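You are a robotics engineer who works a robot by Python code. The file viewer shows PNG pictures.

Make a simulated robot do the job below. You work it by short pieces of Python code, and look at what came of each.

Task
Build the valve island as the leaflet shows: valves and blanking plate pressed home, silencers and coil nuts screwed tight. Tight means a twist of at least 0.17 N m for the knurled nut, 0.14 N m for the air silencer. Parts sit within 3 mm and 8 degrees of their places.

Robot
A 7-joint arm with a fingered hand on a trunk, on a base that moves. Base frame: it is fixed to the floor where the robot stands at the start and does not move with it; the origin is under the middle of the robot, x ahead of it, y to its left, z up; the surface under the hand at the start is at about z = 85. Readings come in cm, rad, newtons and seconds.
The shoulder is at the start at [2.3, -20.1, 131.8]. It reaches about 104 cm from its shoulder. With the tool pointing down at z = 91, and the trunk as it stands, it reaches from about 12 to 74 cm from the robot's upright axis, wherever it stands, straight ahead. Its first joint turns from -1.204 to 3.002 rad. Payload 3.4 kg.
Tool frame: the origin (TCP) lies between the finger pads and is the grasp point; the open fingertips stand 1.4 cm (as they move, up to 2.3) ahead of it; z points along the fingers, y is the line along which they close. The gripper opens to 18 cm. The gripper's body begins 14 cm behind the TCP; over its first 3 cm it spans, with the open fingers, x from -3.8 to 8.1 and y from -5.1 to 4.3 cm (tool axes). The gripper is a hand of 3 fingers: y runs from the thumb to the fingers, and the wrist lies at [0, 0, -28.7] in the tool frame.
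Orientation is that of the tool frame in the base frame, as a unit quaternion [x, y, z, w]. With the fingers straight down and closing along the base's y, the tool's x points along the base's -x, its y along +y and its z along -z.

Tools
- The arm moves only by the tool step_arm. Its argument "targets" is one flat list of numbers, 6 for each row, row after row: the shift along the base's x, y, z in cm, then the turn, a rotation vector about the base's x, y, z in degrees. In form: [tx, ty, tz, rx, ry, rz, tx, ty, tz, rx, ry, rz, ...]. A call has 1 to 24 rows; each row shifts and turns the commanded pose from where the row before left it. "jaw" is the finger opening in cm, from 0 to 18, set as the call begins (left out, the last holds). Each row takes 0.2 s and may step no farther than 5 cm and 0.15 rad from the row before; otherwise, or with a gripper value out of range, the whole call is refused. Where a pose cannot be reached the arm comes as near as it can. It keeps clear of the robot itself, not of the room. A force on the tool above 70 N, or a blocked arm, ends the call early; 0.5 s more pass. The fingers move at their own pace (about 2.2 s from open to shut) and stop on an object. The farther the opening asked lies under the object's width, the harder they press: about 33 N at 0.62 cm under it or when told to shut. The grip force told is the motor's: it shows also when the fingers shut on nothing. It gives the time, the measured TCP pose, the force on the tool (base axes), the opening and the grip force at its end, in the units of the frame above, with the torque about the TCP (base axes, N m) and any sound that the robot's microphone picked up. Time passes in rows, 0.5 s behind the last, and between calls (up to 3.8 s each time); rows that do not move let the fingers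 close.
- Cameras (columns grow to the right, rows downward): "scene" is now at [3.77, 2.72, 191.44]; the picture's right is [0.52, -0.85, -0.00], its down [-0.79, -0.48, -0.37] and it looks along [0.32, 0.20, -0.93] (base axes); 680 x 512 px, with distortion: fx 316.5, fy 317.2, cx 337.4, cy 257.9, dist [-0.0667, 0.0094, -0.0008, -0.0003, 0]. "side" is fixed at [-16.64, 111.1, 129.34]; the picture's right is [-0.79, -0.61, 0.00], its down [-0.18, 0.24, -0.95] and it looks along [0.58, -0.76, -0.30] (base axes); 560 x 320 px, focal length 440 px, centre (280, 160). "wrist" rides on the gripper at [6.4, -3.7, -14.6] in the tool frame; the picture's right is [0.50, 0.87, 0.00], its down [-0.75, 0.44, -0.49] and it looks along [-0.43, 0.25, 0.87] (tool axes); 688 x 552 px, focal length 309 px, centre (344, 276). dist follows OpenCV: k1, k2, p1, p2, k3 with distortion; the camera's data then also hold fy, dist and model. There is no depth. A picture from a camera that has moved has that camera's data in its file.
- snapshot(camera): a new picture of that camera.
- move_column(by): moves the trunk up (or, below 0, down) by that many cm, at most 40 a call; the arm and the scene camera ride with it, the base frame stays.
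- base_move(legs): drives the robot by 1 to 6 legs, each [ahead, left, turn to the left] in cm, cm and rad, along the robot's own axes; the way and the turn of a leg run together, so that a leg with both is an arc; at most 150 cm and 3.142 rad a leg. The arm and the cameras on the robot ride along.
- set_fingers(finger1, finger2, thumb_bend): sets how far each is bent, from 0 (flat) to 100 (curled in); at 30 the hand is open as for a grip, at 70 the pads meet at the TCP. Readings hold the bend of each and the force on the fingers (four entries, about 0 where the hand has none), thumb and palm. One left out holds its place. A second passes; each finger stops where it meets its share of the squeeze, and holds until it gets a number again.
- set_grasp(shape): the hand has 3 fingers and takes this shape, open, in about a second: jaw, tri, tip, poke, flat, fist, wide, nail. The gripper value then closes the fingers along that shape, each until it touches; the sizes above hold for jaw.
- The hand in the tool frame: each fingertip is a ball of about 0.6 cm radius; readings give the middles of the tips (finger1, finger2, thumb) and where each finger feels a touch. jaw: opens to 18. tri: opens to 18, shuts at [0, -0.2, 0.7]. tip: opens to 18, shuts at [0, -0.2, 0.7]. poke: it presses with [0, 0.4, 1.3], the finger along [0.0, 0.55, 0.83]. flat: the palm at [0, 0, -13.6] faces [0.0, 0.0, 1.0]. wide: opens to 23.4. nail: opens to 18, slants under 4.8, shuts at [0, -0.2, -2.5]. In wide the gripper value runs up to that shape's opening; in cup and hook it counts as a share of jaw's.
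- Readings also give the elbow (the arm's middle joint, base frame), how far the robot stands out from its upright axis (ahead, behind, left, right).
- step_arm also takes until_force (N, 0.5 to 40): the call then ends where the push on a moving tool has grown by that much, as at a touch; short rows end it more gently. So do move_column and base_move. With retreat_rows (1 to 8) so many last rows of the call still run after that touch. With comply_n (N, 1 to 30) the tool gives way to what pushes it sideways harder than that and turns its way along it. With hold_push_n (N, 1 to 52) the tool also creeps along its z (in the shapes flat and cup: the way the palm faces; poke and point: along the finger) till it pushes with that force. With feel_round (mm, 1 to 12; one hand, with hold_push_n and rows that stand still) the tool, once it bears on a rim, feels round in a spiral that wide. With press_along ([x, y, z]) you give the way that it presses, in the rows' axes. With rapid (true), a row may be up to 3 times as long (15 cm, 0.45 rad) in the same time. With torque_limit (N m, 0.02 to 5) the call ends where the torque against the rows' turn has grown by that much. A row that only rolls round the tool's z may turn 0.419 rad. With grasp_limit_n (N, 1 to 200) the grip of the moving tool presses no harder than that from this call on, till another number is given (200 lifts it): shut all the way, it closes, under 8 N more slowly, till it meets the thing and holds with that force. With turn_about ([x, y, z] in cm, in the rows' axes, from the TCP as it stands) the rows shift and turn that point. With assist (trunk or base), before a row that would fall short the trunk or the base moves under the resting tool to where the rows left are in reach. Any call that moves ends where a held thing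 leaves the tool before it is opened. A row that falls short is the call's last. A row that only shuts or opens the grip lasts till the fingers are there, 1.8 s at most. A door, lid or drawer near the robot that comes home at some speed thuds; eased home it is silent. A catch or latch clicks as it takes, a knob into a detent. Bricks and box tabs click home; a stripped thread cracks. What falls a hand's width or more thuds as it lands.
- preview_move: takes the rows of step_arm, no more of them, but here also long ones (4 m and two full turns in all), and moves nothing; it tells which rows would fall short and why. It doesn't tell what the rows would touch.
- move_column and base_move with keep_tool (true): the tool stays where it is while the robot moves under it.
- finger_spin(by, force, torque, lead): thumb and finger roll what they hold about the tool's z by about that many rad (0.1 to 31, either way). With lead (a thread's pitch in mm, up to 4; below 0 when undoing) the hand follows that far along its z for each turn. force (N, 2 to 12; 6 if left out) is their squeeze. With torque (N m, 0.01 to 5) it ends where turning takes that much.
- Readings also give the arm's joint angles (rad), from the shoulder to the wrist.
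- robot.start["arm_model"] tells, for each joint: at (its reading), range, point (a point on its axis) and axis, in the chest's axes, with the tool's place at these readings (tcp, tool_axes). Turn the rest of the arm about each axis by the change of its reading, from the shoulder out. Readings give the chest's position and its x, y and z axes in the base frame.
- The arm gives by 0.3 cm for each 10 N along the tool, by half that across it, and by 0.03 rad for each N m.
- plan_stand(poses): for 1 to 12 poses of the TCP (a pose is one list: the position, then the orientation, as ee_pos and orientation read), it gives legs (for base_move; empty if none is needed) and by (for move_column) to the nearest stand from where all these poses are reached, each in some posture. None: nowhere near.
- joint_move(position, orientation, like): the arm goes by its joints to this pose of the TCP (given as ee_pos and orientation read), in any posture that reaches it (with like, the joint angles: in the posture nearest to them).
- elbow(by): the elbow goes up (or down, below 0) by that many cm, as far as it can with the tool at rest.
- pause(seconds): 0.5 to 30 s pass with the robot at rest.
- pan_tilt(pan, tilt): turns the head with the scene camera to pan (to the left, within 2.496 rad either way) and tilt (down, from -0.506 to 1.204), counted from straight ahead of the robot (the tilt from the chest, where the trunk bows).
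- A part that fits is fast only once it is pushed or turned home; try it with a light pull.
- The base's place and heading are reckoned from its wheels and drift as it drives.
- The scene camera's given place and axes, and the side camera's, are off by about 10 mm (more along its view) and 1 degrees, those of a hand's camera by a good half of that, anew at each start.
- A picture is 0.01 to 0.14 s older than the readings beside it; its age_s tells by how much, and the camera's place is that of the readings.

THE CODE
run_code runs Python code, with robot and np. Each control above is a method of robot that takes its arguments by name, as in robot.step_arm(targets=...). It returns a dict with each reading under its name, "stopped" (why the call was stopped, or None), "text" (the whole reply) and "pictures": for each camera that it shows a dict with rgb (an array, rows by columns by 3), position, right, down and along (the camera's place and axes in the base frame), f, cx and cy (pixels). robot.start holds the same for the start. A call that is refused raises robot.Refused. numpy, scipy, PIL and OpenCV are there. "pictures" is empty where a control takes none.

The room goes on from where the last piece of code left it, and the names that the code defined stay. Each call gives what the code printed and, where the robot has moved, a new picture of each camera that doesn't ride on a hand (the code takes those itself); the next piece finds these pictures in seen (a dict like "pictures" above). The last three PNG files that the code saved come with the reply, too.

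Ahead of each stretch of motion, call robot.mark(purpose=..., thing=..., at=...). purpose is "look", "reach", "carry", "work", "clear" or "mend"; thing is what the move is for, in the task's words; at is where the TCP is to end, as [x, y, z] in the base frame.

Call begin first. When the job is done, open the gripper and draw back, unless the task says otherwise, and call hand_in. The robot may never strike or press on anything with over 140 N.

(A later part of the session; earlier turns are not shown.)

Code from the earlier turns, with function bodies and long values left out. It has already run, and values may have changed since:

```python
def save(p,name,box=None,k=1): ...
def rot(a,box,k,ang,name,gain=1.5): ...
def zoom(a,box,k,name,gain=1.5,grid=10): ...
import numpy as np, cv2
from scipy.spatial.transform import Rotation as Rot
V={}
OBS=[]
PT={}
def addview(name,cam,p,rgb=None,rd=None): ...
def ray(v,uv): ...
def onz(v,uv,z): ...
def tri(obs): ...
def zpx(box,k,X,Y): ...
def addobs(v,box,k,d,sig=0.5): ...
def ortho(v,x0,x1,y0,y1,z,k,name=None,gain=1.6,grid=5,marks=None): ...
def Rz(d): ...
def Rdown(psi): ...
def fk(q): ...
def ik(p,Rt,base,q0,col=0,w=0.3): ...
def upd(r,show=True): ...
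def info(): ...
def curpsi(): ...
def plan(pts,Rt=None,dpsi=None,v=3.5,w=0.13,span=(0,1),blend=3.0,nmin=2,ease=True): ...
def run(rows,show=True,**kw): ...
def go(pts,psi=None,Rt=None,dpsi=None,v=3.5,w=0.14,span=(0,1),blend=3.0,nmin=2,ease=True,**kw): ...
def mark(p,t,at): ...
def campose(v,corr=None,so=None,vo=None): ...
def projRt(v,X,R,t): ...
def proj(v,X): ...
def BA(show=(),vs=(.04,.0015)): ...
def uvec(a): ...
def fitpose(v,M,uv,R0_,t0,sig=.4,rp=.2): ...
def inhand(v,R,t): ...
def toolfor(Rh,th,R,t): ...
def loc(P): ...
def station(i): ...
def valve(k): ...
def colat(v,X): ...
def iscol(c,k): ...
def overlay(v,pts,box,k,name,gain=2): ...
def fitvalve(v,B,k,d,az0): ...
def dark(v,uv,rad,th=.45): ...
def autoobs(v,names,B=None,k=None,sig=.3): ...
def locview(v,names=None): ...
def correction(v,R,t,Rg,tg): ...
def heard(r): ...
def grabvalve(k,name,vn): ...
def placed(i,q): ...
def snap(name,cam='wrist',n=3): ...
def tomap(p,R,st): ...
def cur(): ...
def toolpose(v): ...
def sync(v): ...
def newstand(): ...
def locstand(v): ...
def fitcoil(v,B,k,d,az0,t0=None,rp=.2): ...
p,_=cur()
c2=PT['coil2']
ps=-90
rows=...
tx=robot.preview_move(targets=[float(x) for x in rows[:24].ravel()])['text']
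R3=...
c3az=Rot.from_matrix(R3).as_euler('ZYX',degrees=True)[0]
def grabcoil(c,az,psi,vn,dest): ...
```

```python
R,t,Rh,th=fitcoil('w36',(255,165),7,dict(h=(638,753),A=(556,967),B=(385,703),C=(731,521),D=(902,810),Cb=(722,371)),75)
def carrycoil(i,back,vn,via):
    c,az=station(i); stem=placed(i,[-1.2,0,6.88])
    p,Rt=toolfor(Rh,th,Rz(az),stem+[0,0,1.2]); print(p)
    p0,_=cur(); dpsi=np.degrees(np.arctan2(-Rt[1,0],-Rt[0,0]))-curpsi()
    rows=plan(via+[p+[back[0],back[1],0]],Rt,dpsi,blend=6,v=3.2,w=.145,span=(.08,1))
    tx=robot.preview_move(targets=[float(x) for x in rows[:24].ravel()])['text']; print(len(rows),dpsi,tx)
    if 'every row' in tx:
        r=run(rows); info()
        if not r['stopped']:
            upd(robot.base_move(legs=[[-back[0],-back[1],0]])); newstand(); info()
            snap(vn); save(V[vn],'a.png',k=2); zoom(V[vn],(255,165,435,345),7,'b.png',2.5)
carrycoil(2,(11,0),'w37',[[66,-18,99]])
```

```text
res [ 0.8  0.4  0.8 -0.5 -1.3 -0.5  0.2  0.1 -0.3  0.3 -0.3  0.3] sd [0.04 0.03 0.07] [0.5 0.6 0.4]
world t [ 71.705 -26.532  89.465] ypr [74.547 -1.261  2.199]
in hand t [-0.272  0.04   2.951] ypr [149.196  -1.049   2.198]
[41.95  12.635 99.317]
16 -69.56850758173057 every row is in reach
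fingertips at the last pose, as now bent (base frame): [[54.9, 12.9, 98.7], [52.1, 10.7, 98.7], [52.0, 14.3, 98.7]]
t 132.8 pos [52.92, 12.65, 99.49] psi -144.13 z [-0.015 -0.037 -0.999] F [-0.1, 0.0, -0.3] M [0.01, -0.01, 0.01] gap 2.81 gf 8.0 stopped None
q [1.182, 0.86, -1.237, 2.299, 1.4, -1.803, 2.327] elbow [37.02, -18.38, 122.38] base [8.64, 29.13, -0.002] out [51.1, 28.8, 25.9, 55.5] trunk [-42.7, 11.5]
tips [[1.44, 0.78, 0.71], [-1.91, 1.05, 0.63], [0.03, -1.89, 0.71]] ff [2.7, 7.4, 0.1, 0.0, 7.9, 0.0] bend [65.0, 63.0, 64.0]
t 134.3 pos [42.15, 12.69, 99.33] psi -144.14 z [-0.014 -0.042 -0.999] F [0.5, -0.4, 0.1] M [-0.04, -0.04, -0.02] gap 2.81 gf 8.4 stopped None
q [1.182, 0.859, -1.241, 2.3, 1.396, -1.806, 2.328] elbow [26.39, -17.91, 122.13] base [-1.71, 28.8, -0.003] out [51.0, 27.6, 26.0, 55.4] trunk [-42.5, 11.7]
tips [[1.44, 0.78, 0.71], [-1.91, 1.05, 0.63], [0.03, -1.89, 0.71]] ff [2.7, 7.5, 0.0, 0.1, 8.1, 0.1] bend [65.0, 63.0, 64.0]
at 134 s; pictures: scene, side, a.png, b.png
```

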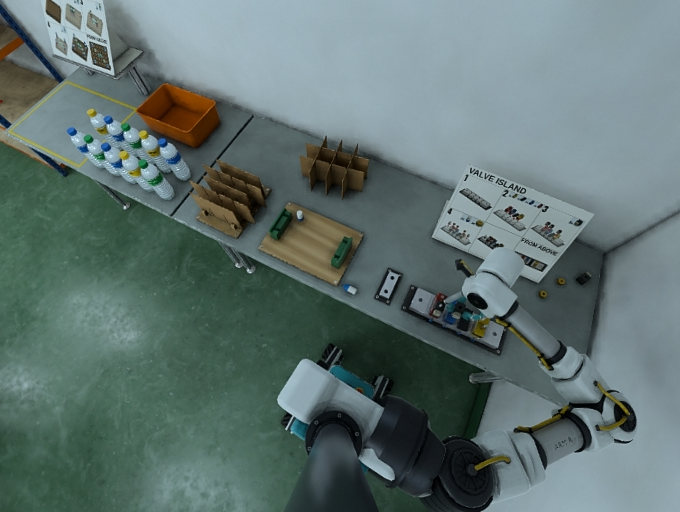

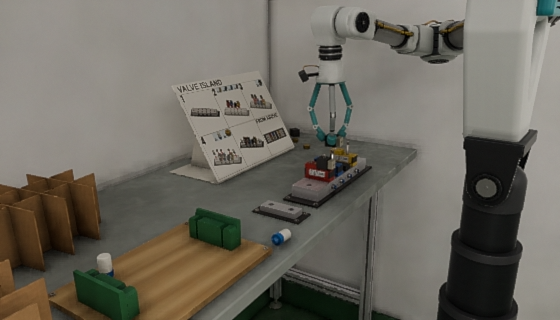

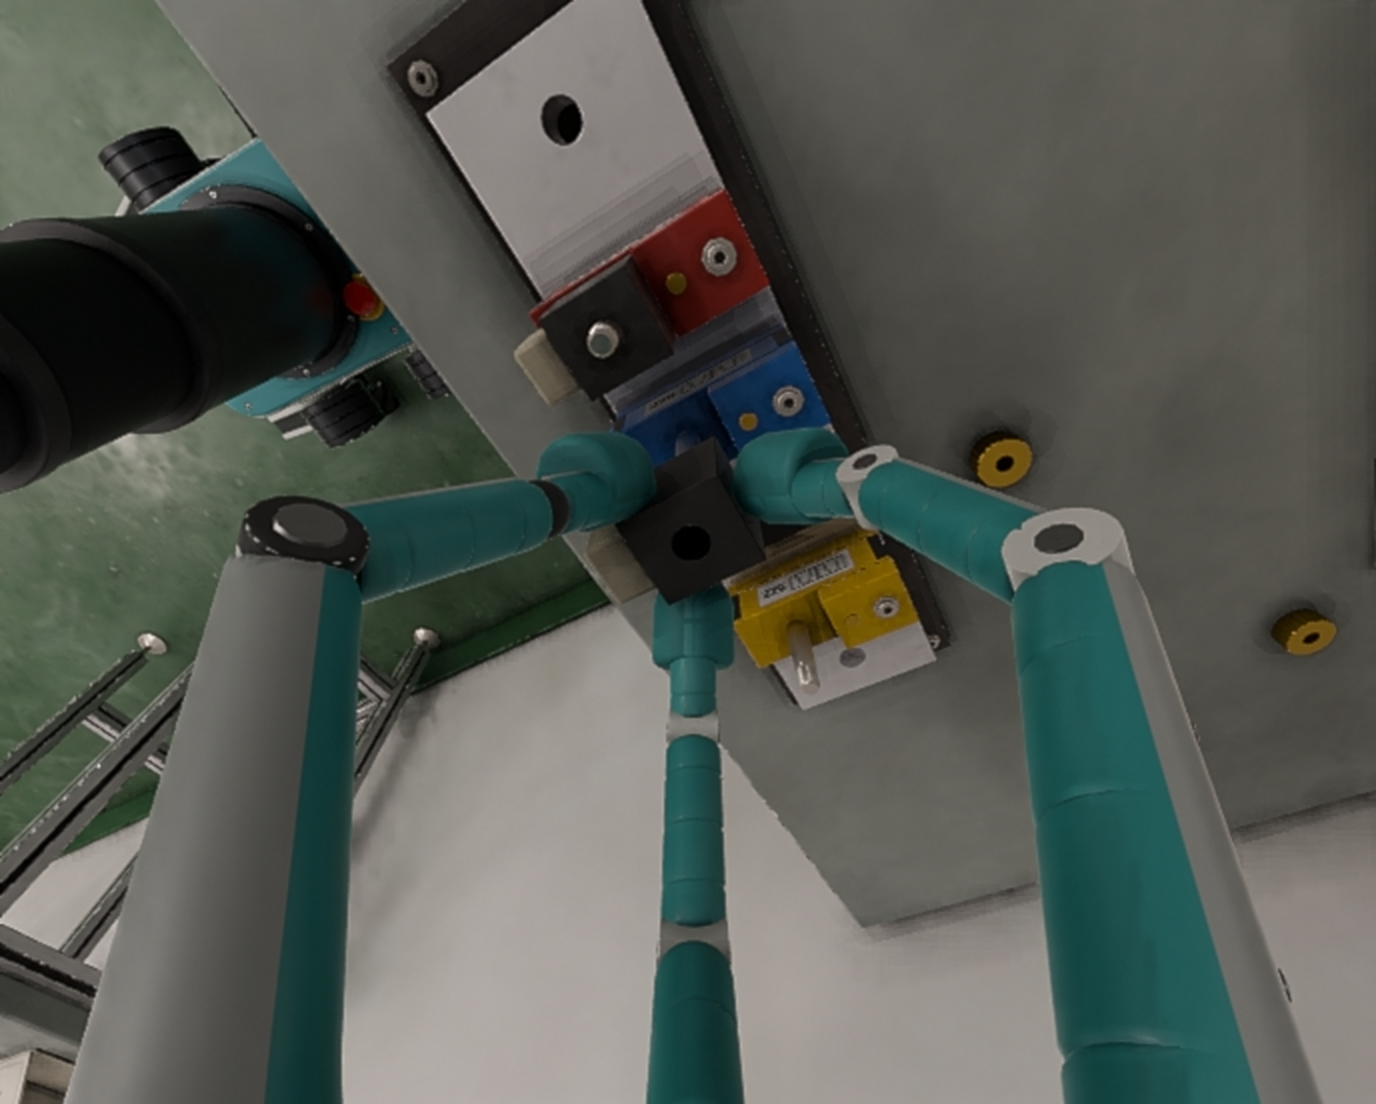

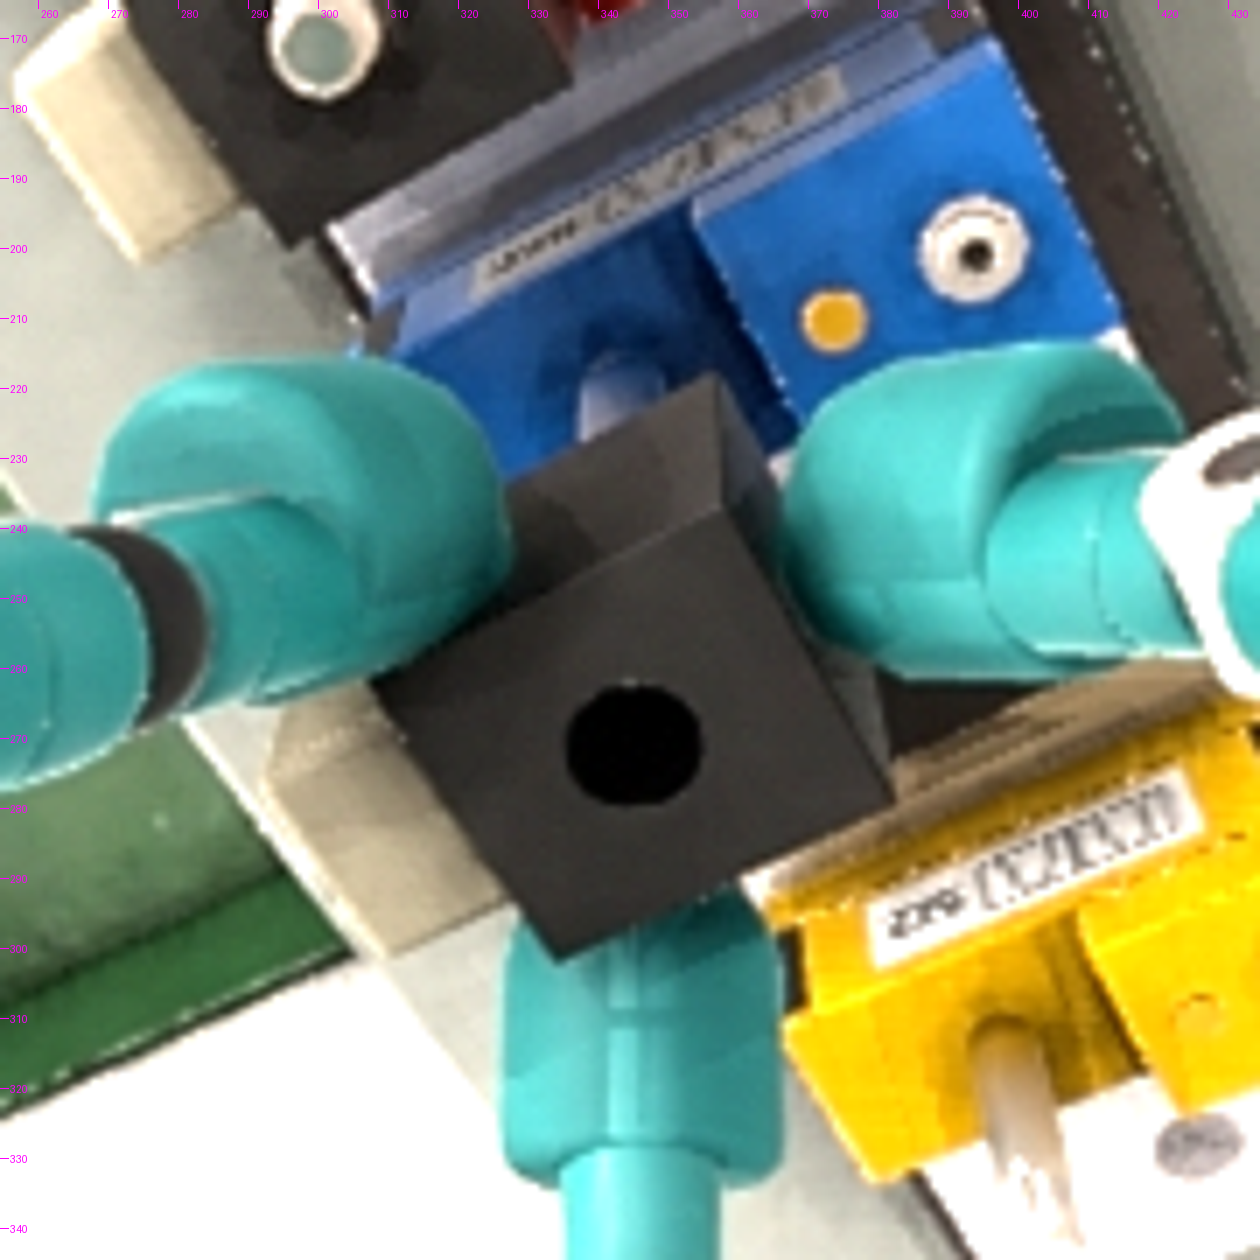

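```python
autoobs('w37',dict(FL=(421,78),hL=(561,120),Rs=(720,258),Bs=(789,403),Ys=(888,608),nut1=(1004,464),nut2=(1309,636),hR=(851,658)))
addobs('w37',(0,0),2,dict(hL=(561,120)),.5); OBS[:]=[o for o in OBS if not(o[0]=='w37' and o[1]=='hL' and o[3]==.3)]
addobs('w37',(255,165),7,dict(Rst=(320,48)),.4)
locstand('w37')
R,t,Rh,th=fitcoil('w37',(255,165),7,dict(h=(634,745),A=(556,965),B=(371,685),C=(724,508),D=(897,802),Cb=(714,372)),5)
def seatcoil(v,i,R,t,vn):
    c,az=station(i); stem=placed(i,[-1.2,0,6.88]); print(Rz(-az)@(t-stem))
    dp,dr=correction(v,R,t,Rz(az),stem+[0,0,.3]); print(dp,dr)
    if np.linalg.norm(dp[:2])<1.2 and np.abs(dr).max()<5:
        run([np.r_[dp,dr]/2]*2)
        r=run([[0,0,-0.15,0,0,0]]*6+[[0,0,-0.35,0,0,0]]*8+[[0,0,-0.15,0,0,0]]*7,until_force=5); print(heard(r)); info()
        snap(vn); zoom(V[vn],(235,145,455,365),6,'b.png',2.5)
seatcoil('w37',2,R,t,'w38')
```

```text
[('FL', [0.1, 0.2]), ('hL', [0.4, -0.1]), ('Rs', [-0.2, -0.2]), ('Bs', [-0.0, 0.1]), ('Ys', [-0.0, 1.2]), ('nut1', [0.4, -0.1]), ('nut2', [1.2, 1.2]), ('hR', [0.6, -0.3])]
stand off [-0.175 -0.093 -0.003] view [-0.002  0.     0.025  0.003 -0.001 -0.   ] [('FL', 0.2), ('Rs', 0.5), ('Bs', 0.6), ('Ys', 0.2), ('nut1', 0.2), ('nut2', 0.0), ('hR', 0.1), ('hL', 0.2), ('Rst', 0.2)]
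res [ 0.4  0.1 -0.  -0.5 -0.4  0.4  0.1 -0.4 -0.2  0.2  0.1  0.2] sd [0.03 0.04 0.07] [0.6 0.5 0.4]
world t [41.931 12.429 96.426] ypr [ 5.285  0.698 -2.495]
in hand t [-0.304  0.018  2.907] ypr [149.458  -0.116  -0.074]
[0.231 0.083 1.247]
[-0.245 -0.234 -0.934] [ 2.547 -0.472 -0.342]
t 135.5 pos [42.07, 12.42, 98.47] psi -144.62 z [-0.004  0.001 -1.   ] F [-0.8, 0.2, -0.5] M [-0.02, -0.04, -0.02] gap 2.81 gf 7.9 stopped None
t 140.0 pos [42.03, 12.5, 94.37] psi -144.47 z [-0.006  0.    -1.   ] F [0.2, -0.3, 1.7] M [0.01, 0.01, 0.02] gap 2.84 gf 7.9 stopped stopped in row 20: the force on the tool changed by as much as was asked; the commanded pose now lies on the row's line, as far along as the tool got
[]
q [1.075, 0.897, -1.274, 2.292, 1.271, -1.695, 2.285] elbow [24.1, -19.12, 119.82] base [-1.7, 28.8, -0.003] out [50.8, 27.6, 26.0, 56.4] trunk [-42.5, 11.7]
tips [[1.44, 0.78, 0.71], [-2.01, 1.04, 0.7], [0.03, -1.89, 0.71]] ff [3.0, 8.0, 0.1, 0.0, 8.6, 0.1] bend [65.0, 63.0, 64.0]
at 140 s; pictures: scene, side, b.png
```

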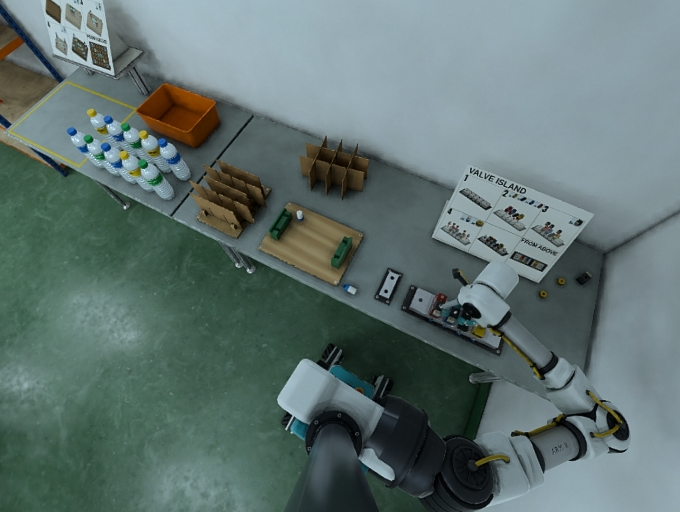

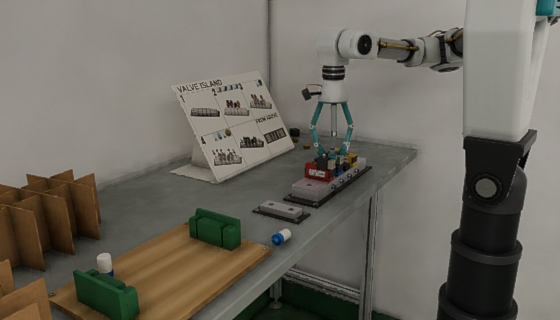

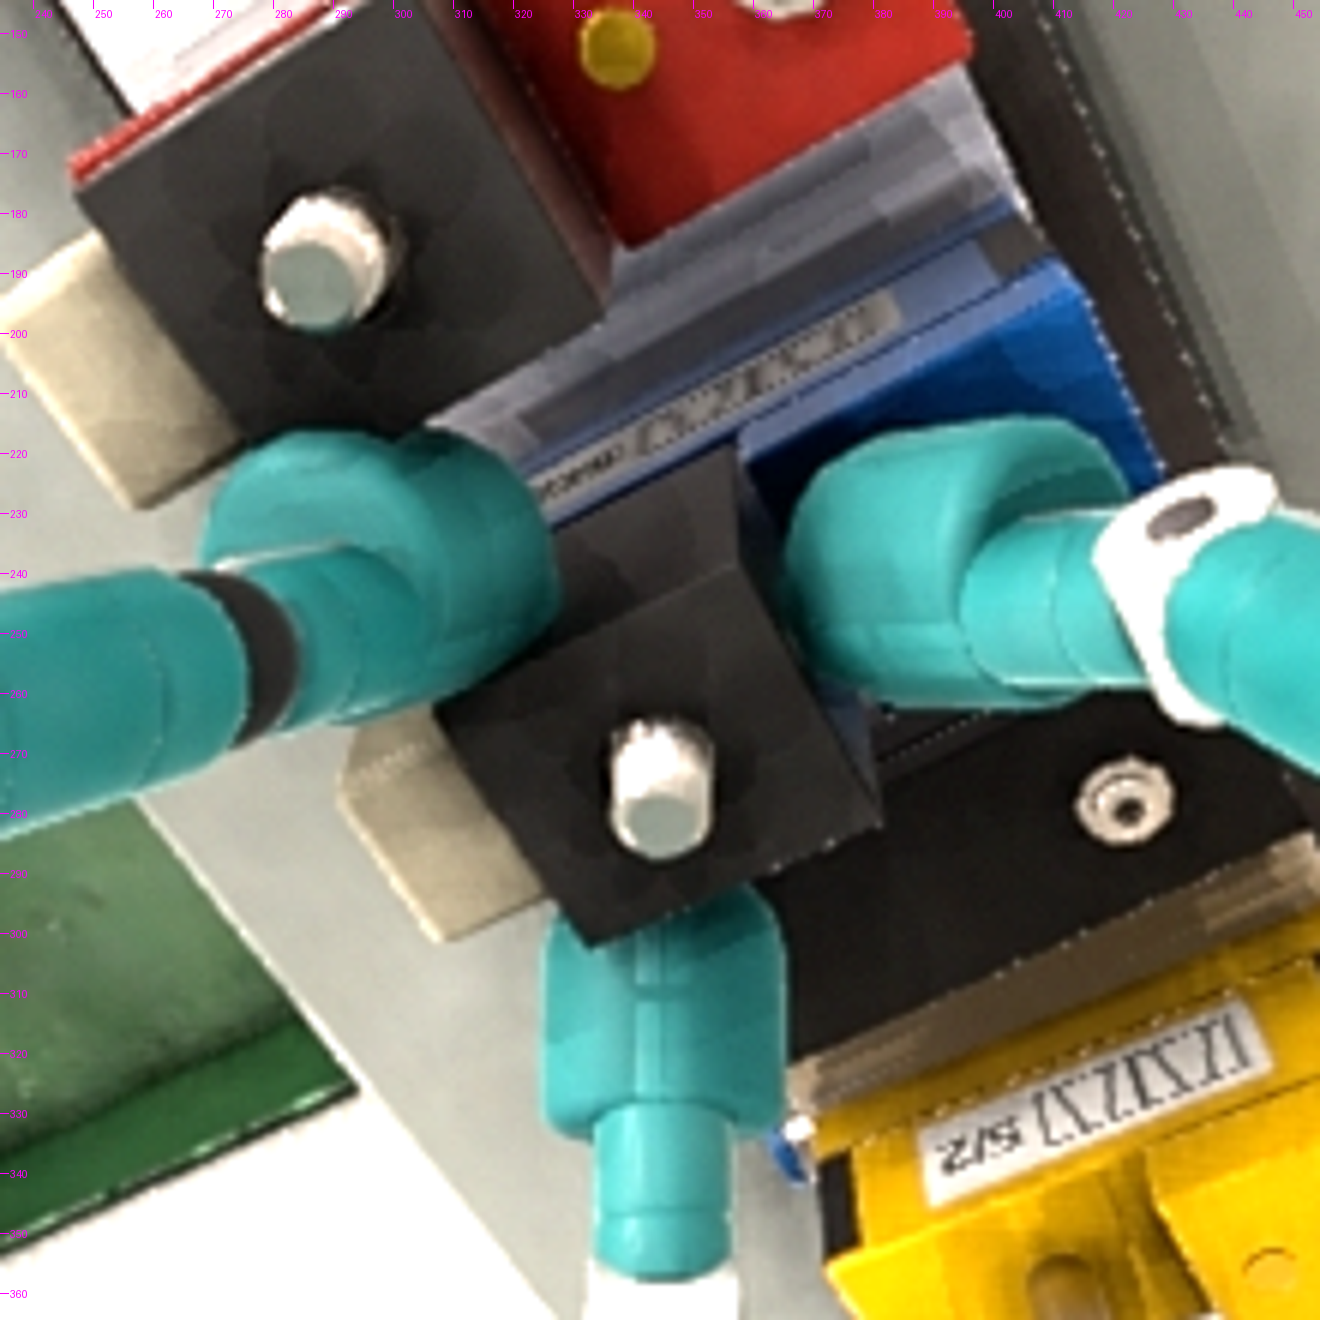

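```python
p,_=cur()
mark('clear','coil',[p[0],p[1],100])
run([[0,0,0.1,0,0,0],[0]*6],jaw=3.9)
go([[p[0],p[1],99.5]],v=2)
snap('w39')
c3=PT['coil3']; mark('reach','coil',[c3[0],c3[1],87.8])
r=upd(robot.base_move(legs=[[18.5,0,0]])); newstand(); info(); print(r['text'][-200:])
ps=c3az-150
rows=plan([[66,-13,99.5],[c3[0]-2,c3[1]+1.5,96],[c3[0]-.2,c3[1]+1.0,93]],Rdown(ps),ps-curpsi(),blend=6,w=.148,span=(0,.9))
tx=robot.preview_move(targets=[float(x) for x in rows[:24].ravel()])['text']; print(len(rows),tx)
if 'every row' in tx and not r['stopped']:
    r=run(rows,jaw=5.2); info()
    snap('w40'); save(V['w40'],'a.png',k=2); zoom(V['w40'],(275,165,415,305),8,'b.png',3)
zoom(V['w39'],(225,105,445,325),6,'c.png',2.5)
```

```text
t 141.0 pos [41.87, 12.41, 94.44] psi -144.61 z [-0.006  0.    -1.   ] F [0.5, -0.9, 0.3] M [0.0, -0.02, 0.04] gap 3.73 gf 0.0 stopped None
t 142.4 pos [42.23, 12.64, 99.42] psi -144.47 z [-0.004  0.001 -1.   ] F [-0.6, 0.4, -0.7] M [0.03, 0.0, -0.02] gap 3.94 gf 0.1 stopped None
t 144.2 pos [60.75, 13.1, 99.4] psi -144.25 z [-0.006  0.    -1.   ] F [-0.8, 0.3, 0.0] M [-0.01, 0.06, 0.01] gap 3.94 gf 0.1 stopped None
q [1.152, 0.89, -1.204, 2.318, 1.393, -1.772, 2.314] elbow [44.0, -18.65, 121.99] base [16.89, 29.25, 0.01] out [51.4, 27.7, 26.1, 56.4] trunk [-42.5, 11.7]
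tips [[2.31, 1.25, 0.77], [-2.17, 1.34, 0.71], [-0.03, -2.61, 0.69]] ff [0.1, 0.0, 0.0, 0.1, 0.0, 0.1] bend [61.0, 61.0, 61.0]
01]
stands out: [51.4, 27.7, 26.1, 56.4]
chest position: [17.26, 28.57, 131.91]
chest axes: [[0.9999, 0.0081, -0.0116], [-0.008, 1.0, 0.0044], [0.0116, -0.0043, 0.9999]]
head pan, tilt: [0.548, 1.187]
22 every row is in reach
fingertips at the last pose, as now bent (base frame): [[79.1, -23.9, 92.3], [83.5, -23.4, 92.3], [81.7, -27.5, 92.3]]
t 149.9 pos [81.49, -24.96, 93.11] psi 5.04 z [-0.004  0.002 -1.   ] F [0.0, 0.9, -0.7] M [-0.02, -0.02, 0.03] gap 5.22 gf 0.1 stopped None
q [1.271, 0.888, -1.262, 1.023, 1.368, -1.527, -1.543] elbow [45.06, -18.63, 124.66] base [16.88, 29.25, 0.01] out [71.3, 27.7, 26.1, 62.6] trunk [-42.5, 11.7]
tips [[2.73, 1.67, 0.76], [-2.81, 1.55, 0.68], [-0.07, -3.14, 0.7]] ff [0.1, 0.0, 0.1, 0.0, 0.1, 0.0] bend [59.0, 58.0, 58.0]
at 150 s; pictures: scene, side, a.png, b.png, c.png
```

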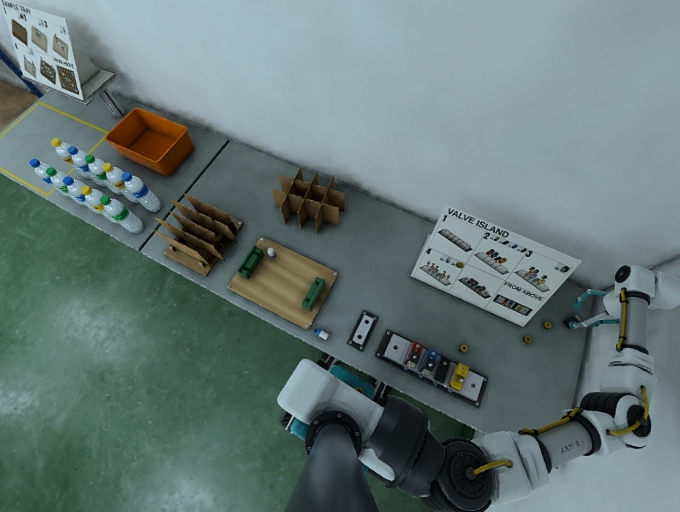

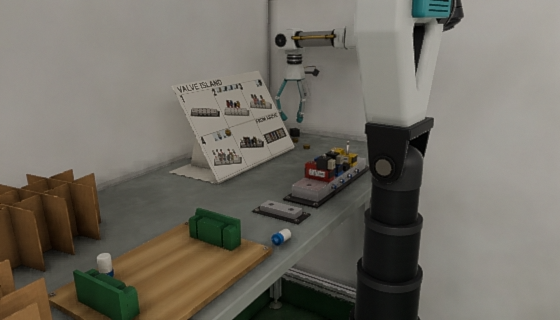

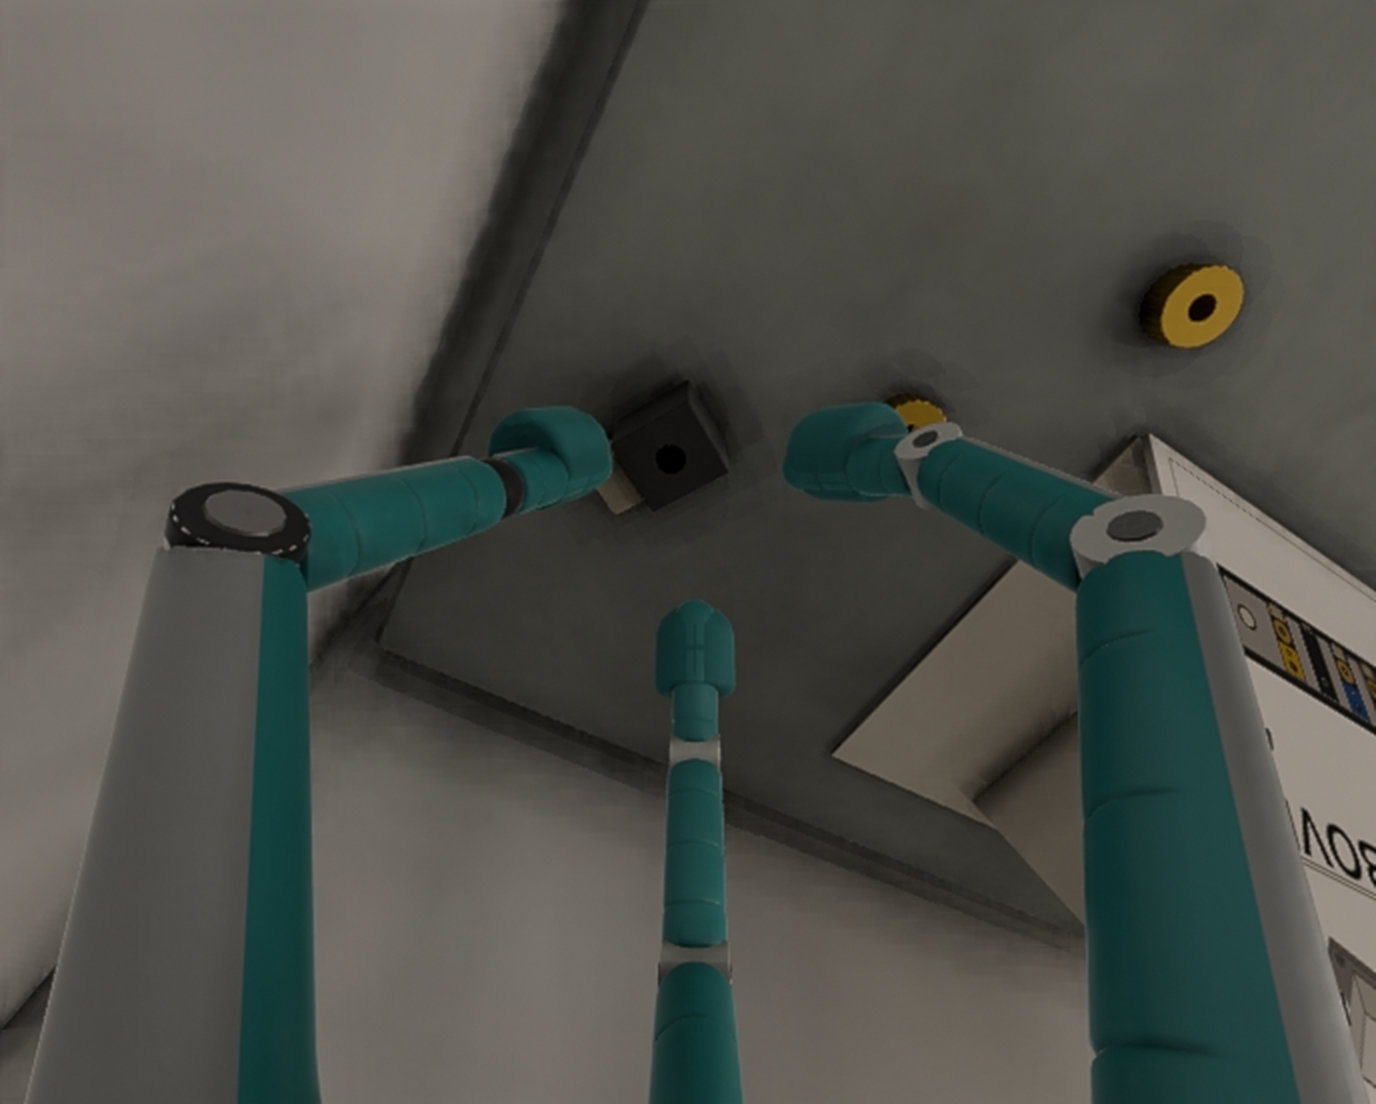

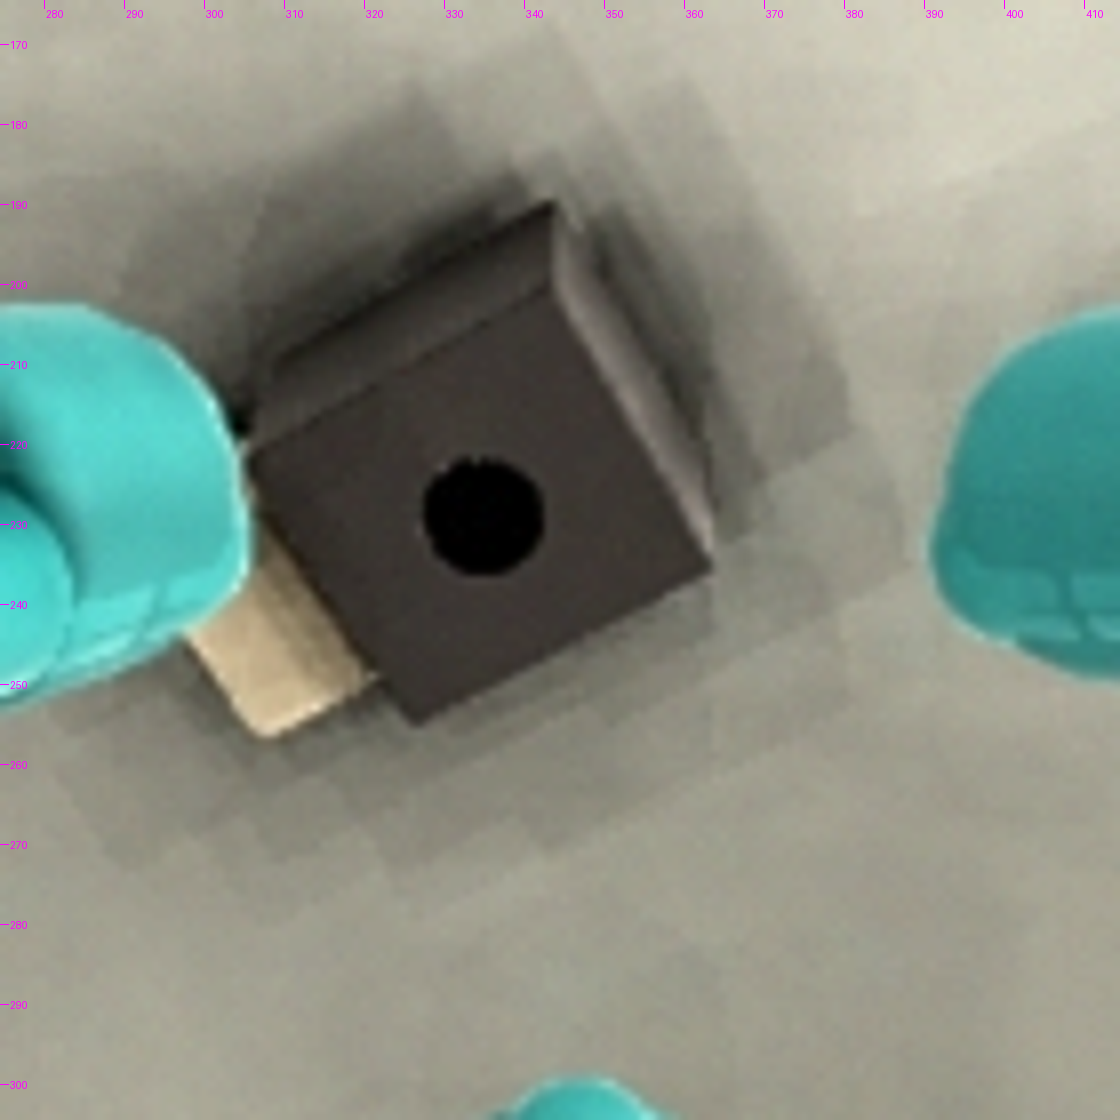

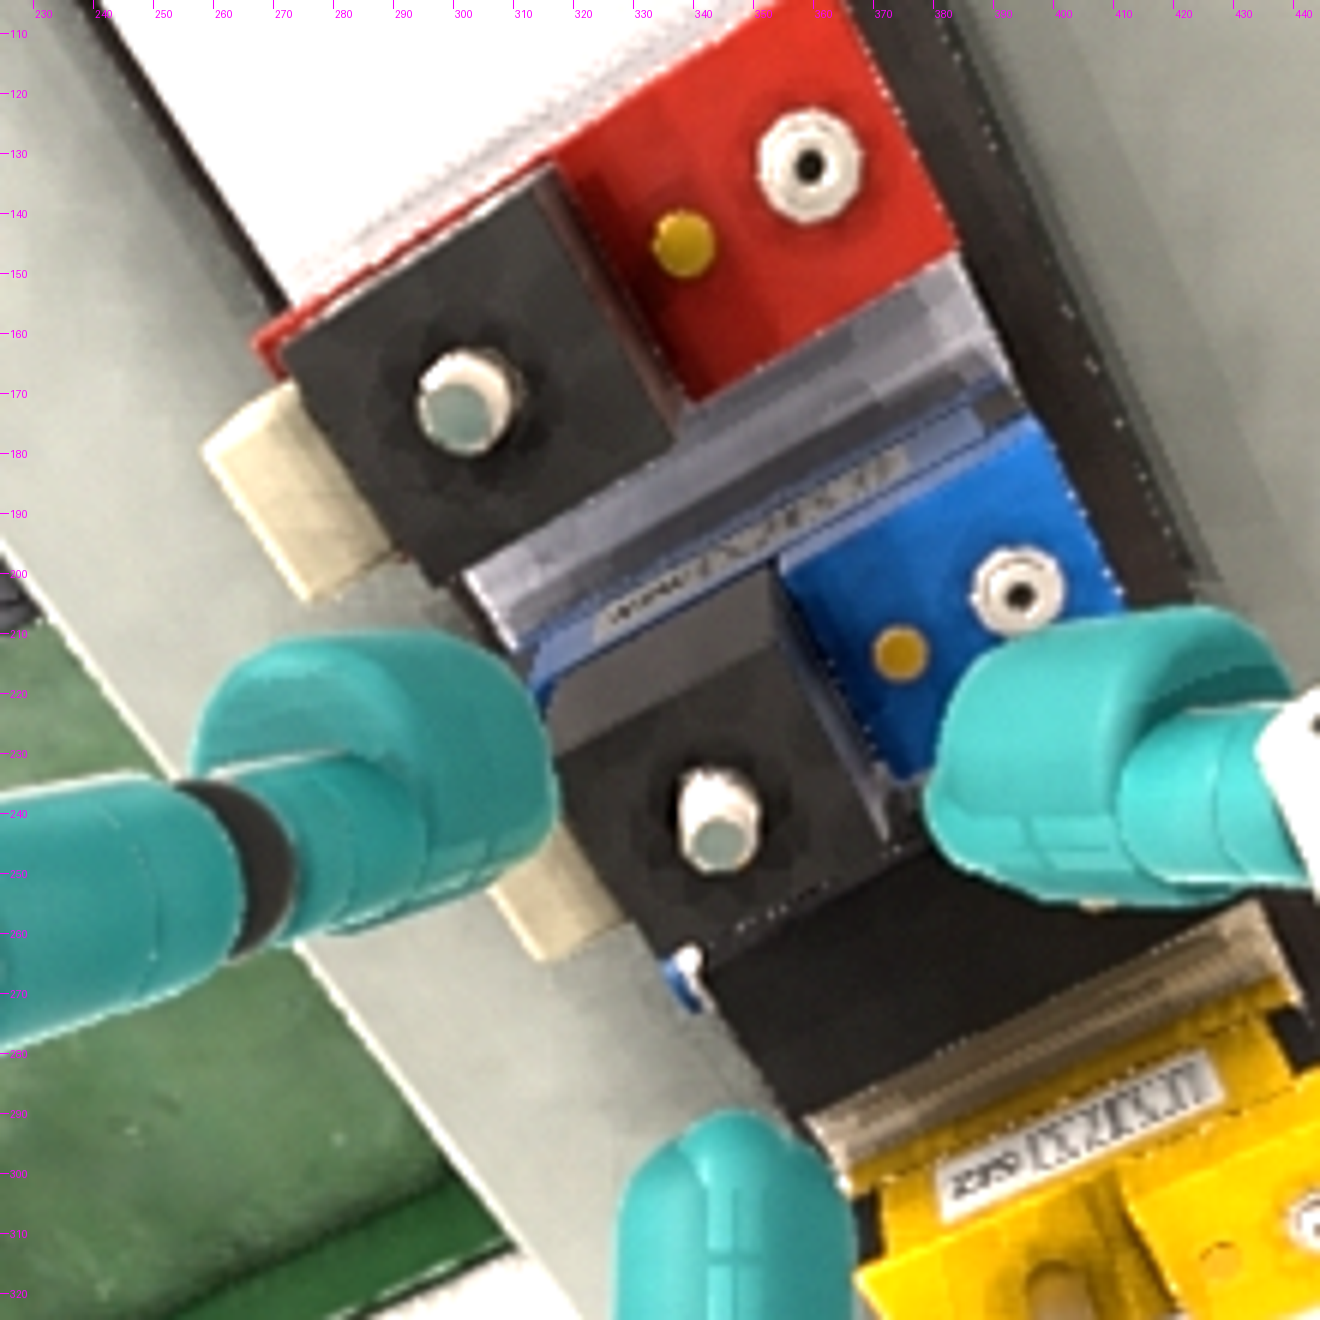

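```python
addobs('w40',(275,165),8,dict(coil3=(483,517)),.3); autoobs('w40',dict(nut2=(1202,307)))
locstand('w40')
R,t,Rh,th=fitcoil('w40',(275,165),8,dict(h=(483,517),A=(417,727),B=(246,460),C=(553,283),D=(716,568),Cb=(555,200)),155,t0=PT['coil3']-[0,0,2.87],rp=.01)
a3=Rot.from_matrix(R).as_euler('ZYX',degrees=True)[0]
sync('w40'); grabcoil(onz('w40',zpx((275,165),8,483,517),87.77),a3,a3-150,'w41',placed(4,[-1.2,0,5.9]))
```

```text
[('nut2', [0.1, 0.5])]
stand off [-0.237 -0.197 -0.004] view [-0.001 -0.002 -0.009 -0.    -0.     0.   ] [('coil3', 0.0), ('nut2', 0.0)]
res [ 0.1 -0.3 -0.1 -0.2 -0.4  0.3  0.2  0.3  0.1 -0.1  0.1 -0. ] sd [0.04 0.03 0.12] [0.4 0.4 0.4]
world t [ 81.626 -25.957  84.798] ypr [154.858   0.089  -0.204]
in hand t [-0.407 -0.786  8.229] ypr [150.021   0.414  -0.108]
t 151.3 pos [81.9, -25.67, 87.64] psi 5.04 z [-0.004  0.004 -1.   ] F [-0.1, 0.4, 1.4] M [0.0, 0.02, 0.0] gap 5.22 gf 0.1 stopped None
[0.333 0.333 0.222] [65.667 59.778 47.667]
t 153.3 pos [81.9, -25.66, 87.6] psi 5.04 z [-0.004  0.002 -1.   ] F [0.0, -0.6, -0.6] M [-0.02, 0.0, 0.02] gap 2.97 gf 8.0 stopped None
q [1.211, 0.815, -1.262, 0.871, 1.353, -1.436, -1.62] elbow [45.84, -16.74, 122.56] base [16.87, 29.25, 0.01] out [71.3, 27.7, 26.1, 62.7] trunk [-42.5, 11.7]
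tips [[1.63, 1.03, 0.71], [-1.81, 1.17, 0.71], [-0.01, -1.91, 0.68]] ff [5.6, 6.9, 0.0, 0.1, 7.1, 0.1] bend [64.0, 63.0, 64.0]
[[1.31, 0.88, 0.65], [-1.63, 0.84, 0.65], [-0.14, -1.64, 0.72]]
t 154.8 pos [81.28, -24.69, 92.07] psi 5.04 z [-0.004  0.002 -1.   ] F [-0.2, -0.4, -0.2] M [0.0, 0.01, 0.01] gap 2.97 gf 8.0 stopped None
q [1.241, 0.887, -1.236, 1.03, 1.351, -1.52, -1.536] elbow [44.58, -18.65, 123.86] base [16.87, 29.25, 0.01] out [70.7, 27.7, 26.1, 61.7] trunk [-42.5, 11.7]
tips [[1.63, 1.03, 0.71], [-1.95, 1.08, 0.67], [-0.01, -1.91, 0.68]] ff [5.6, 7.3, 0.1, 0.0, 7.6, 0.0] bend [65.0, 63.0, 63.0]
at 155 s; pictures: scene, side, b.png
```

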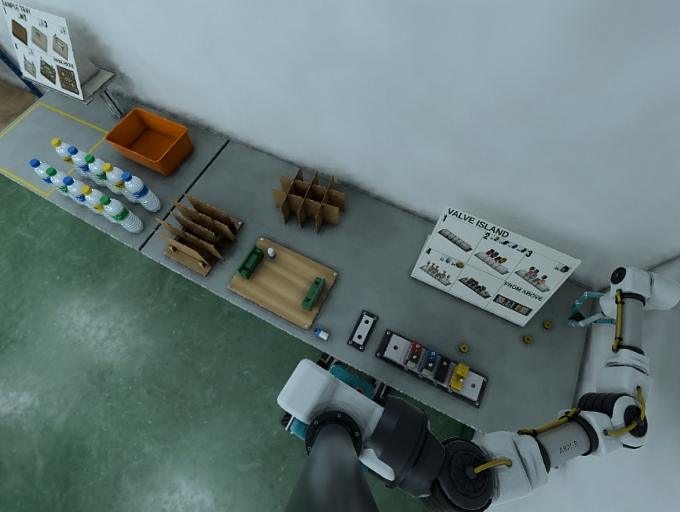

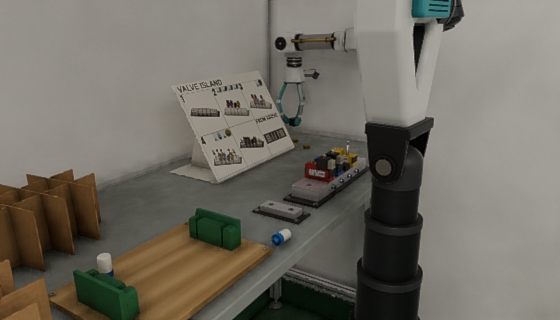

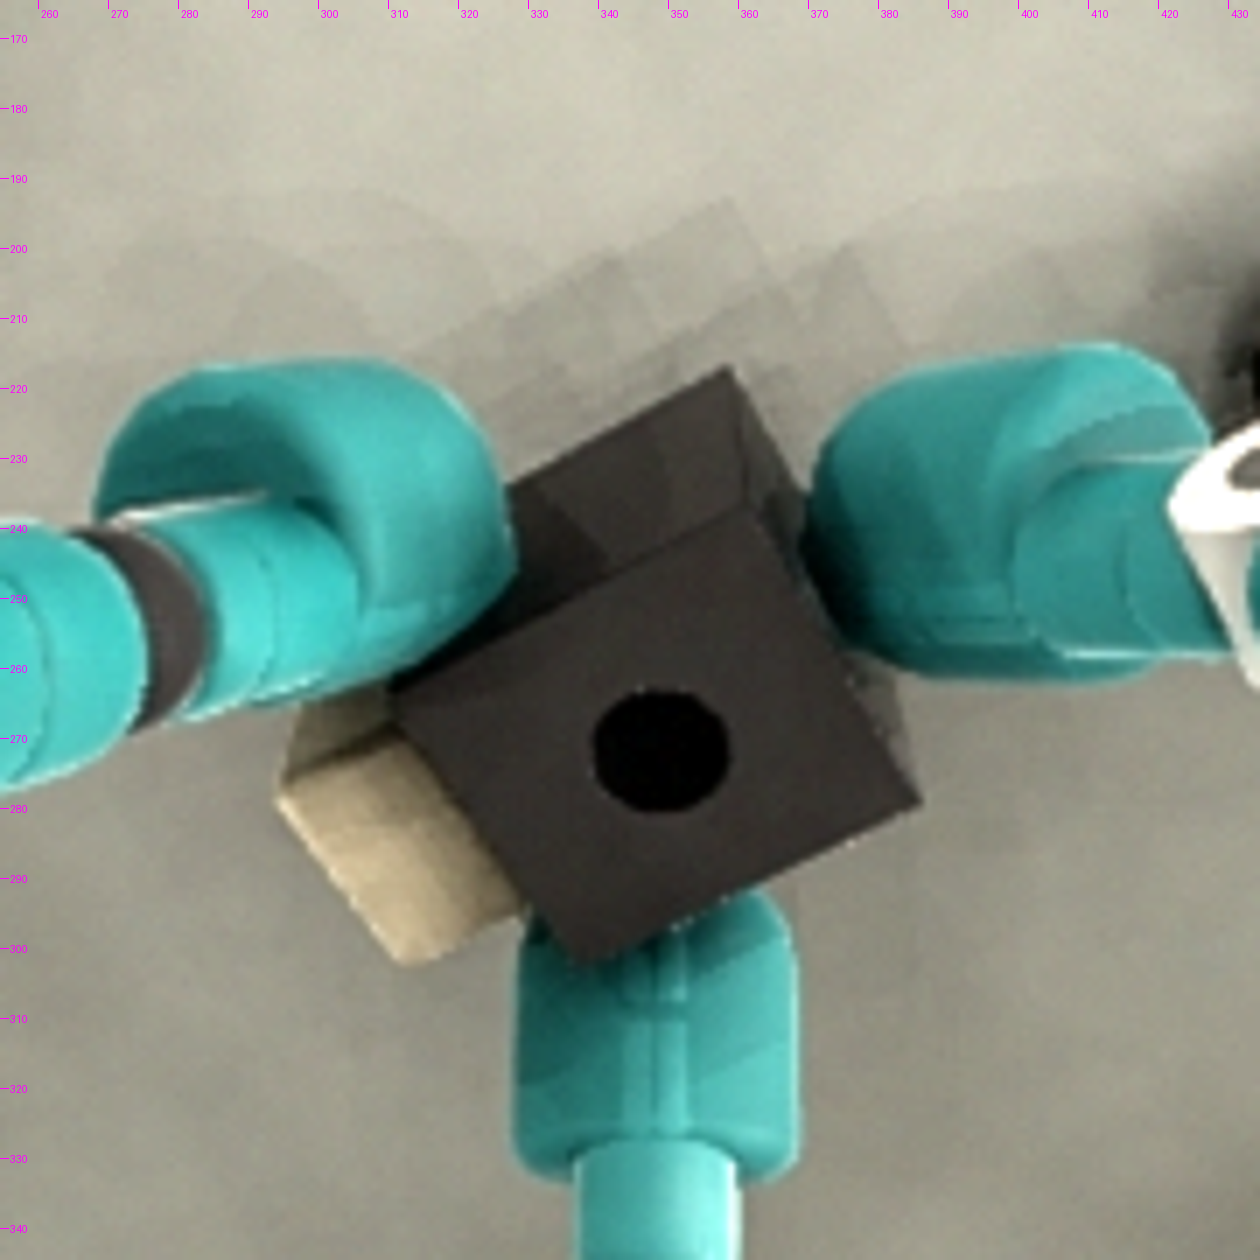

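```python
R,t,Rh,th=fitcoil('w41',(255,165),7,dict(h=(661,752),A=(582,968),B=(387,705),C=(749,503),D=(924,801),Cb=(728,364)),155)
carrycoil(4,(18.5,0),'w42',[[76,-22,97],[66,-13,99.5]])
```

```text
res [ 0.2 -0.1  0.2  0.2 -0.1 -0.6 -0.2  0.5  0.3  0.1 -0.3 -0. ] sd [0.03 0.03 0.06] [0.6 0.5 0.4]
world t [ 81.045 -24.937  89.484] ypr [155.413   0.006   1.537]
in hand t [-0.097  0.033  2.628] ypr [150.612   0.357   1.666]
[42.611  2.521 99.004]
22 -150.4903570256937 every row is in reach
fingertips at the last pose, as now bent (base frame): [[63.5, 2.9, 98.4], [60.7, 0.9, 98.5], [60.5, 4.4, 98.4]]
t 160.1 pos [61.48, 2.91, 99.17] psi -145.32 z [ 0.    -0.027 -1.   ] F [0.8, 0.4, 0.7] M [0.0, 0.01, 0.01] gap 3.05 gf 7.2 stopped None
q [1.112, 1.105, -1.159, 2.292, 1.393, -1.723, 2.105] elbow [37.83, -23.91, 124.01] base [16.87, 29.25, 0.01] out [51.8, 27.7, 26.1, 61.3] trunk [-42.5, 11.7]
tips [[1.62, 0.93, 0.56], [-1.81, 1.0, 0.72], [-0.01, -2.06, 0.71]] ff [3.8, 8.0, 0.1, 0.1, 8.5, 0.1] bend [65.0, 64.0, 63.0]
t 161.9 pos [42.8, 2.71, 99.21] psi -145.21 z [ 0.001 -0.029 -1.   ] F [-0.1, -0.4, -0.4] M [0.01, -0.03, -0.02] gap 3.04 gf 8.1 stopped None
q [1.112, 1.105, -1.159, 2.292, 1.391, -1.724, 2.105] elbow [18.78, -23.81, 123.96] base [-2.24, 29.2, 0.003] out [51.7, 27.6, 26.3, 61.3] trunk [-42.5, 11.7]
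tips [[1.62, 0.93, 0.56], [-1.91, 0.97, 0.68], [-0.01, -2.06, 0.71]] ff [3.7, 8.3, 0.0, 0.0, 8.5, 0.1] bend [65.0, 64.0, 63.0]
at 162 s; pictures: scene, side, a.png, b.png
```

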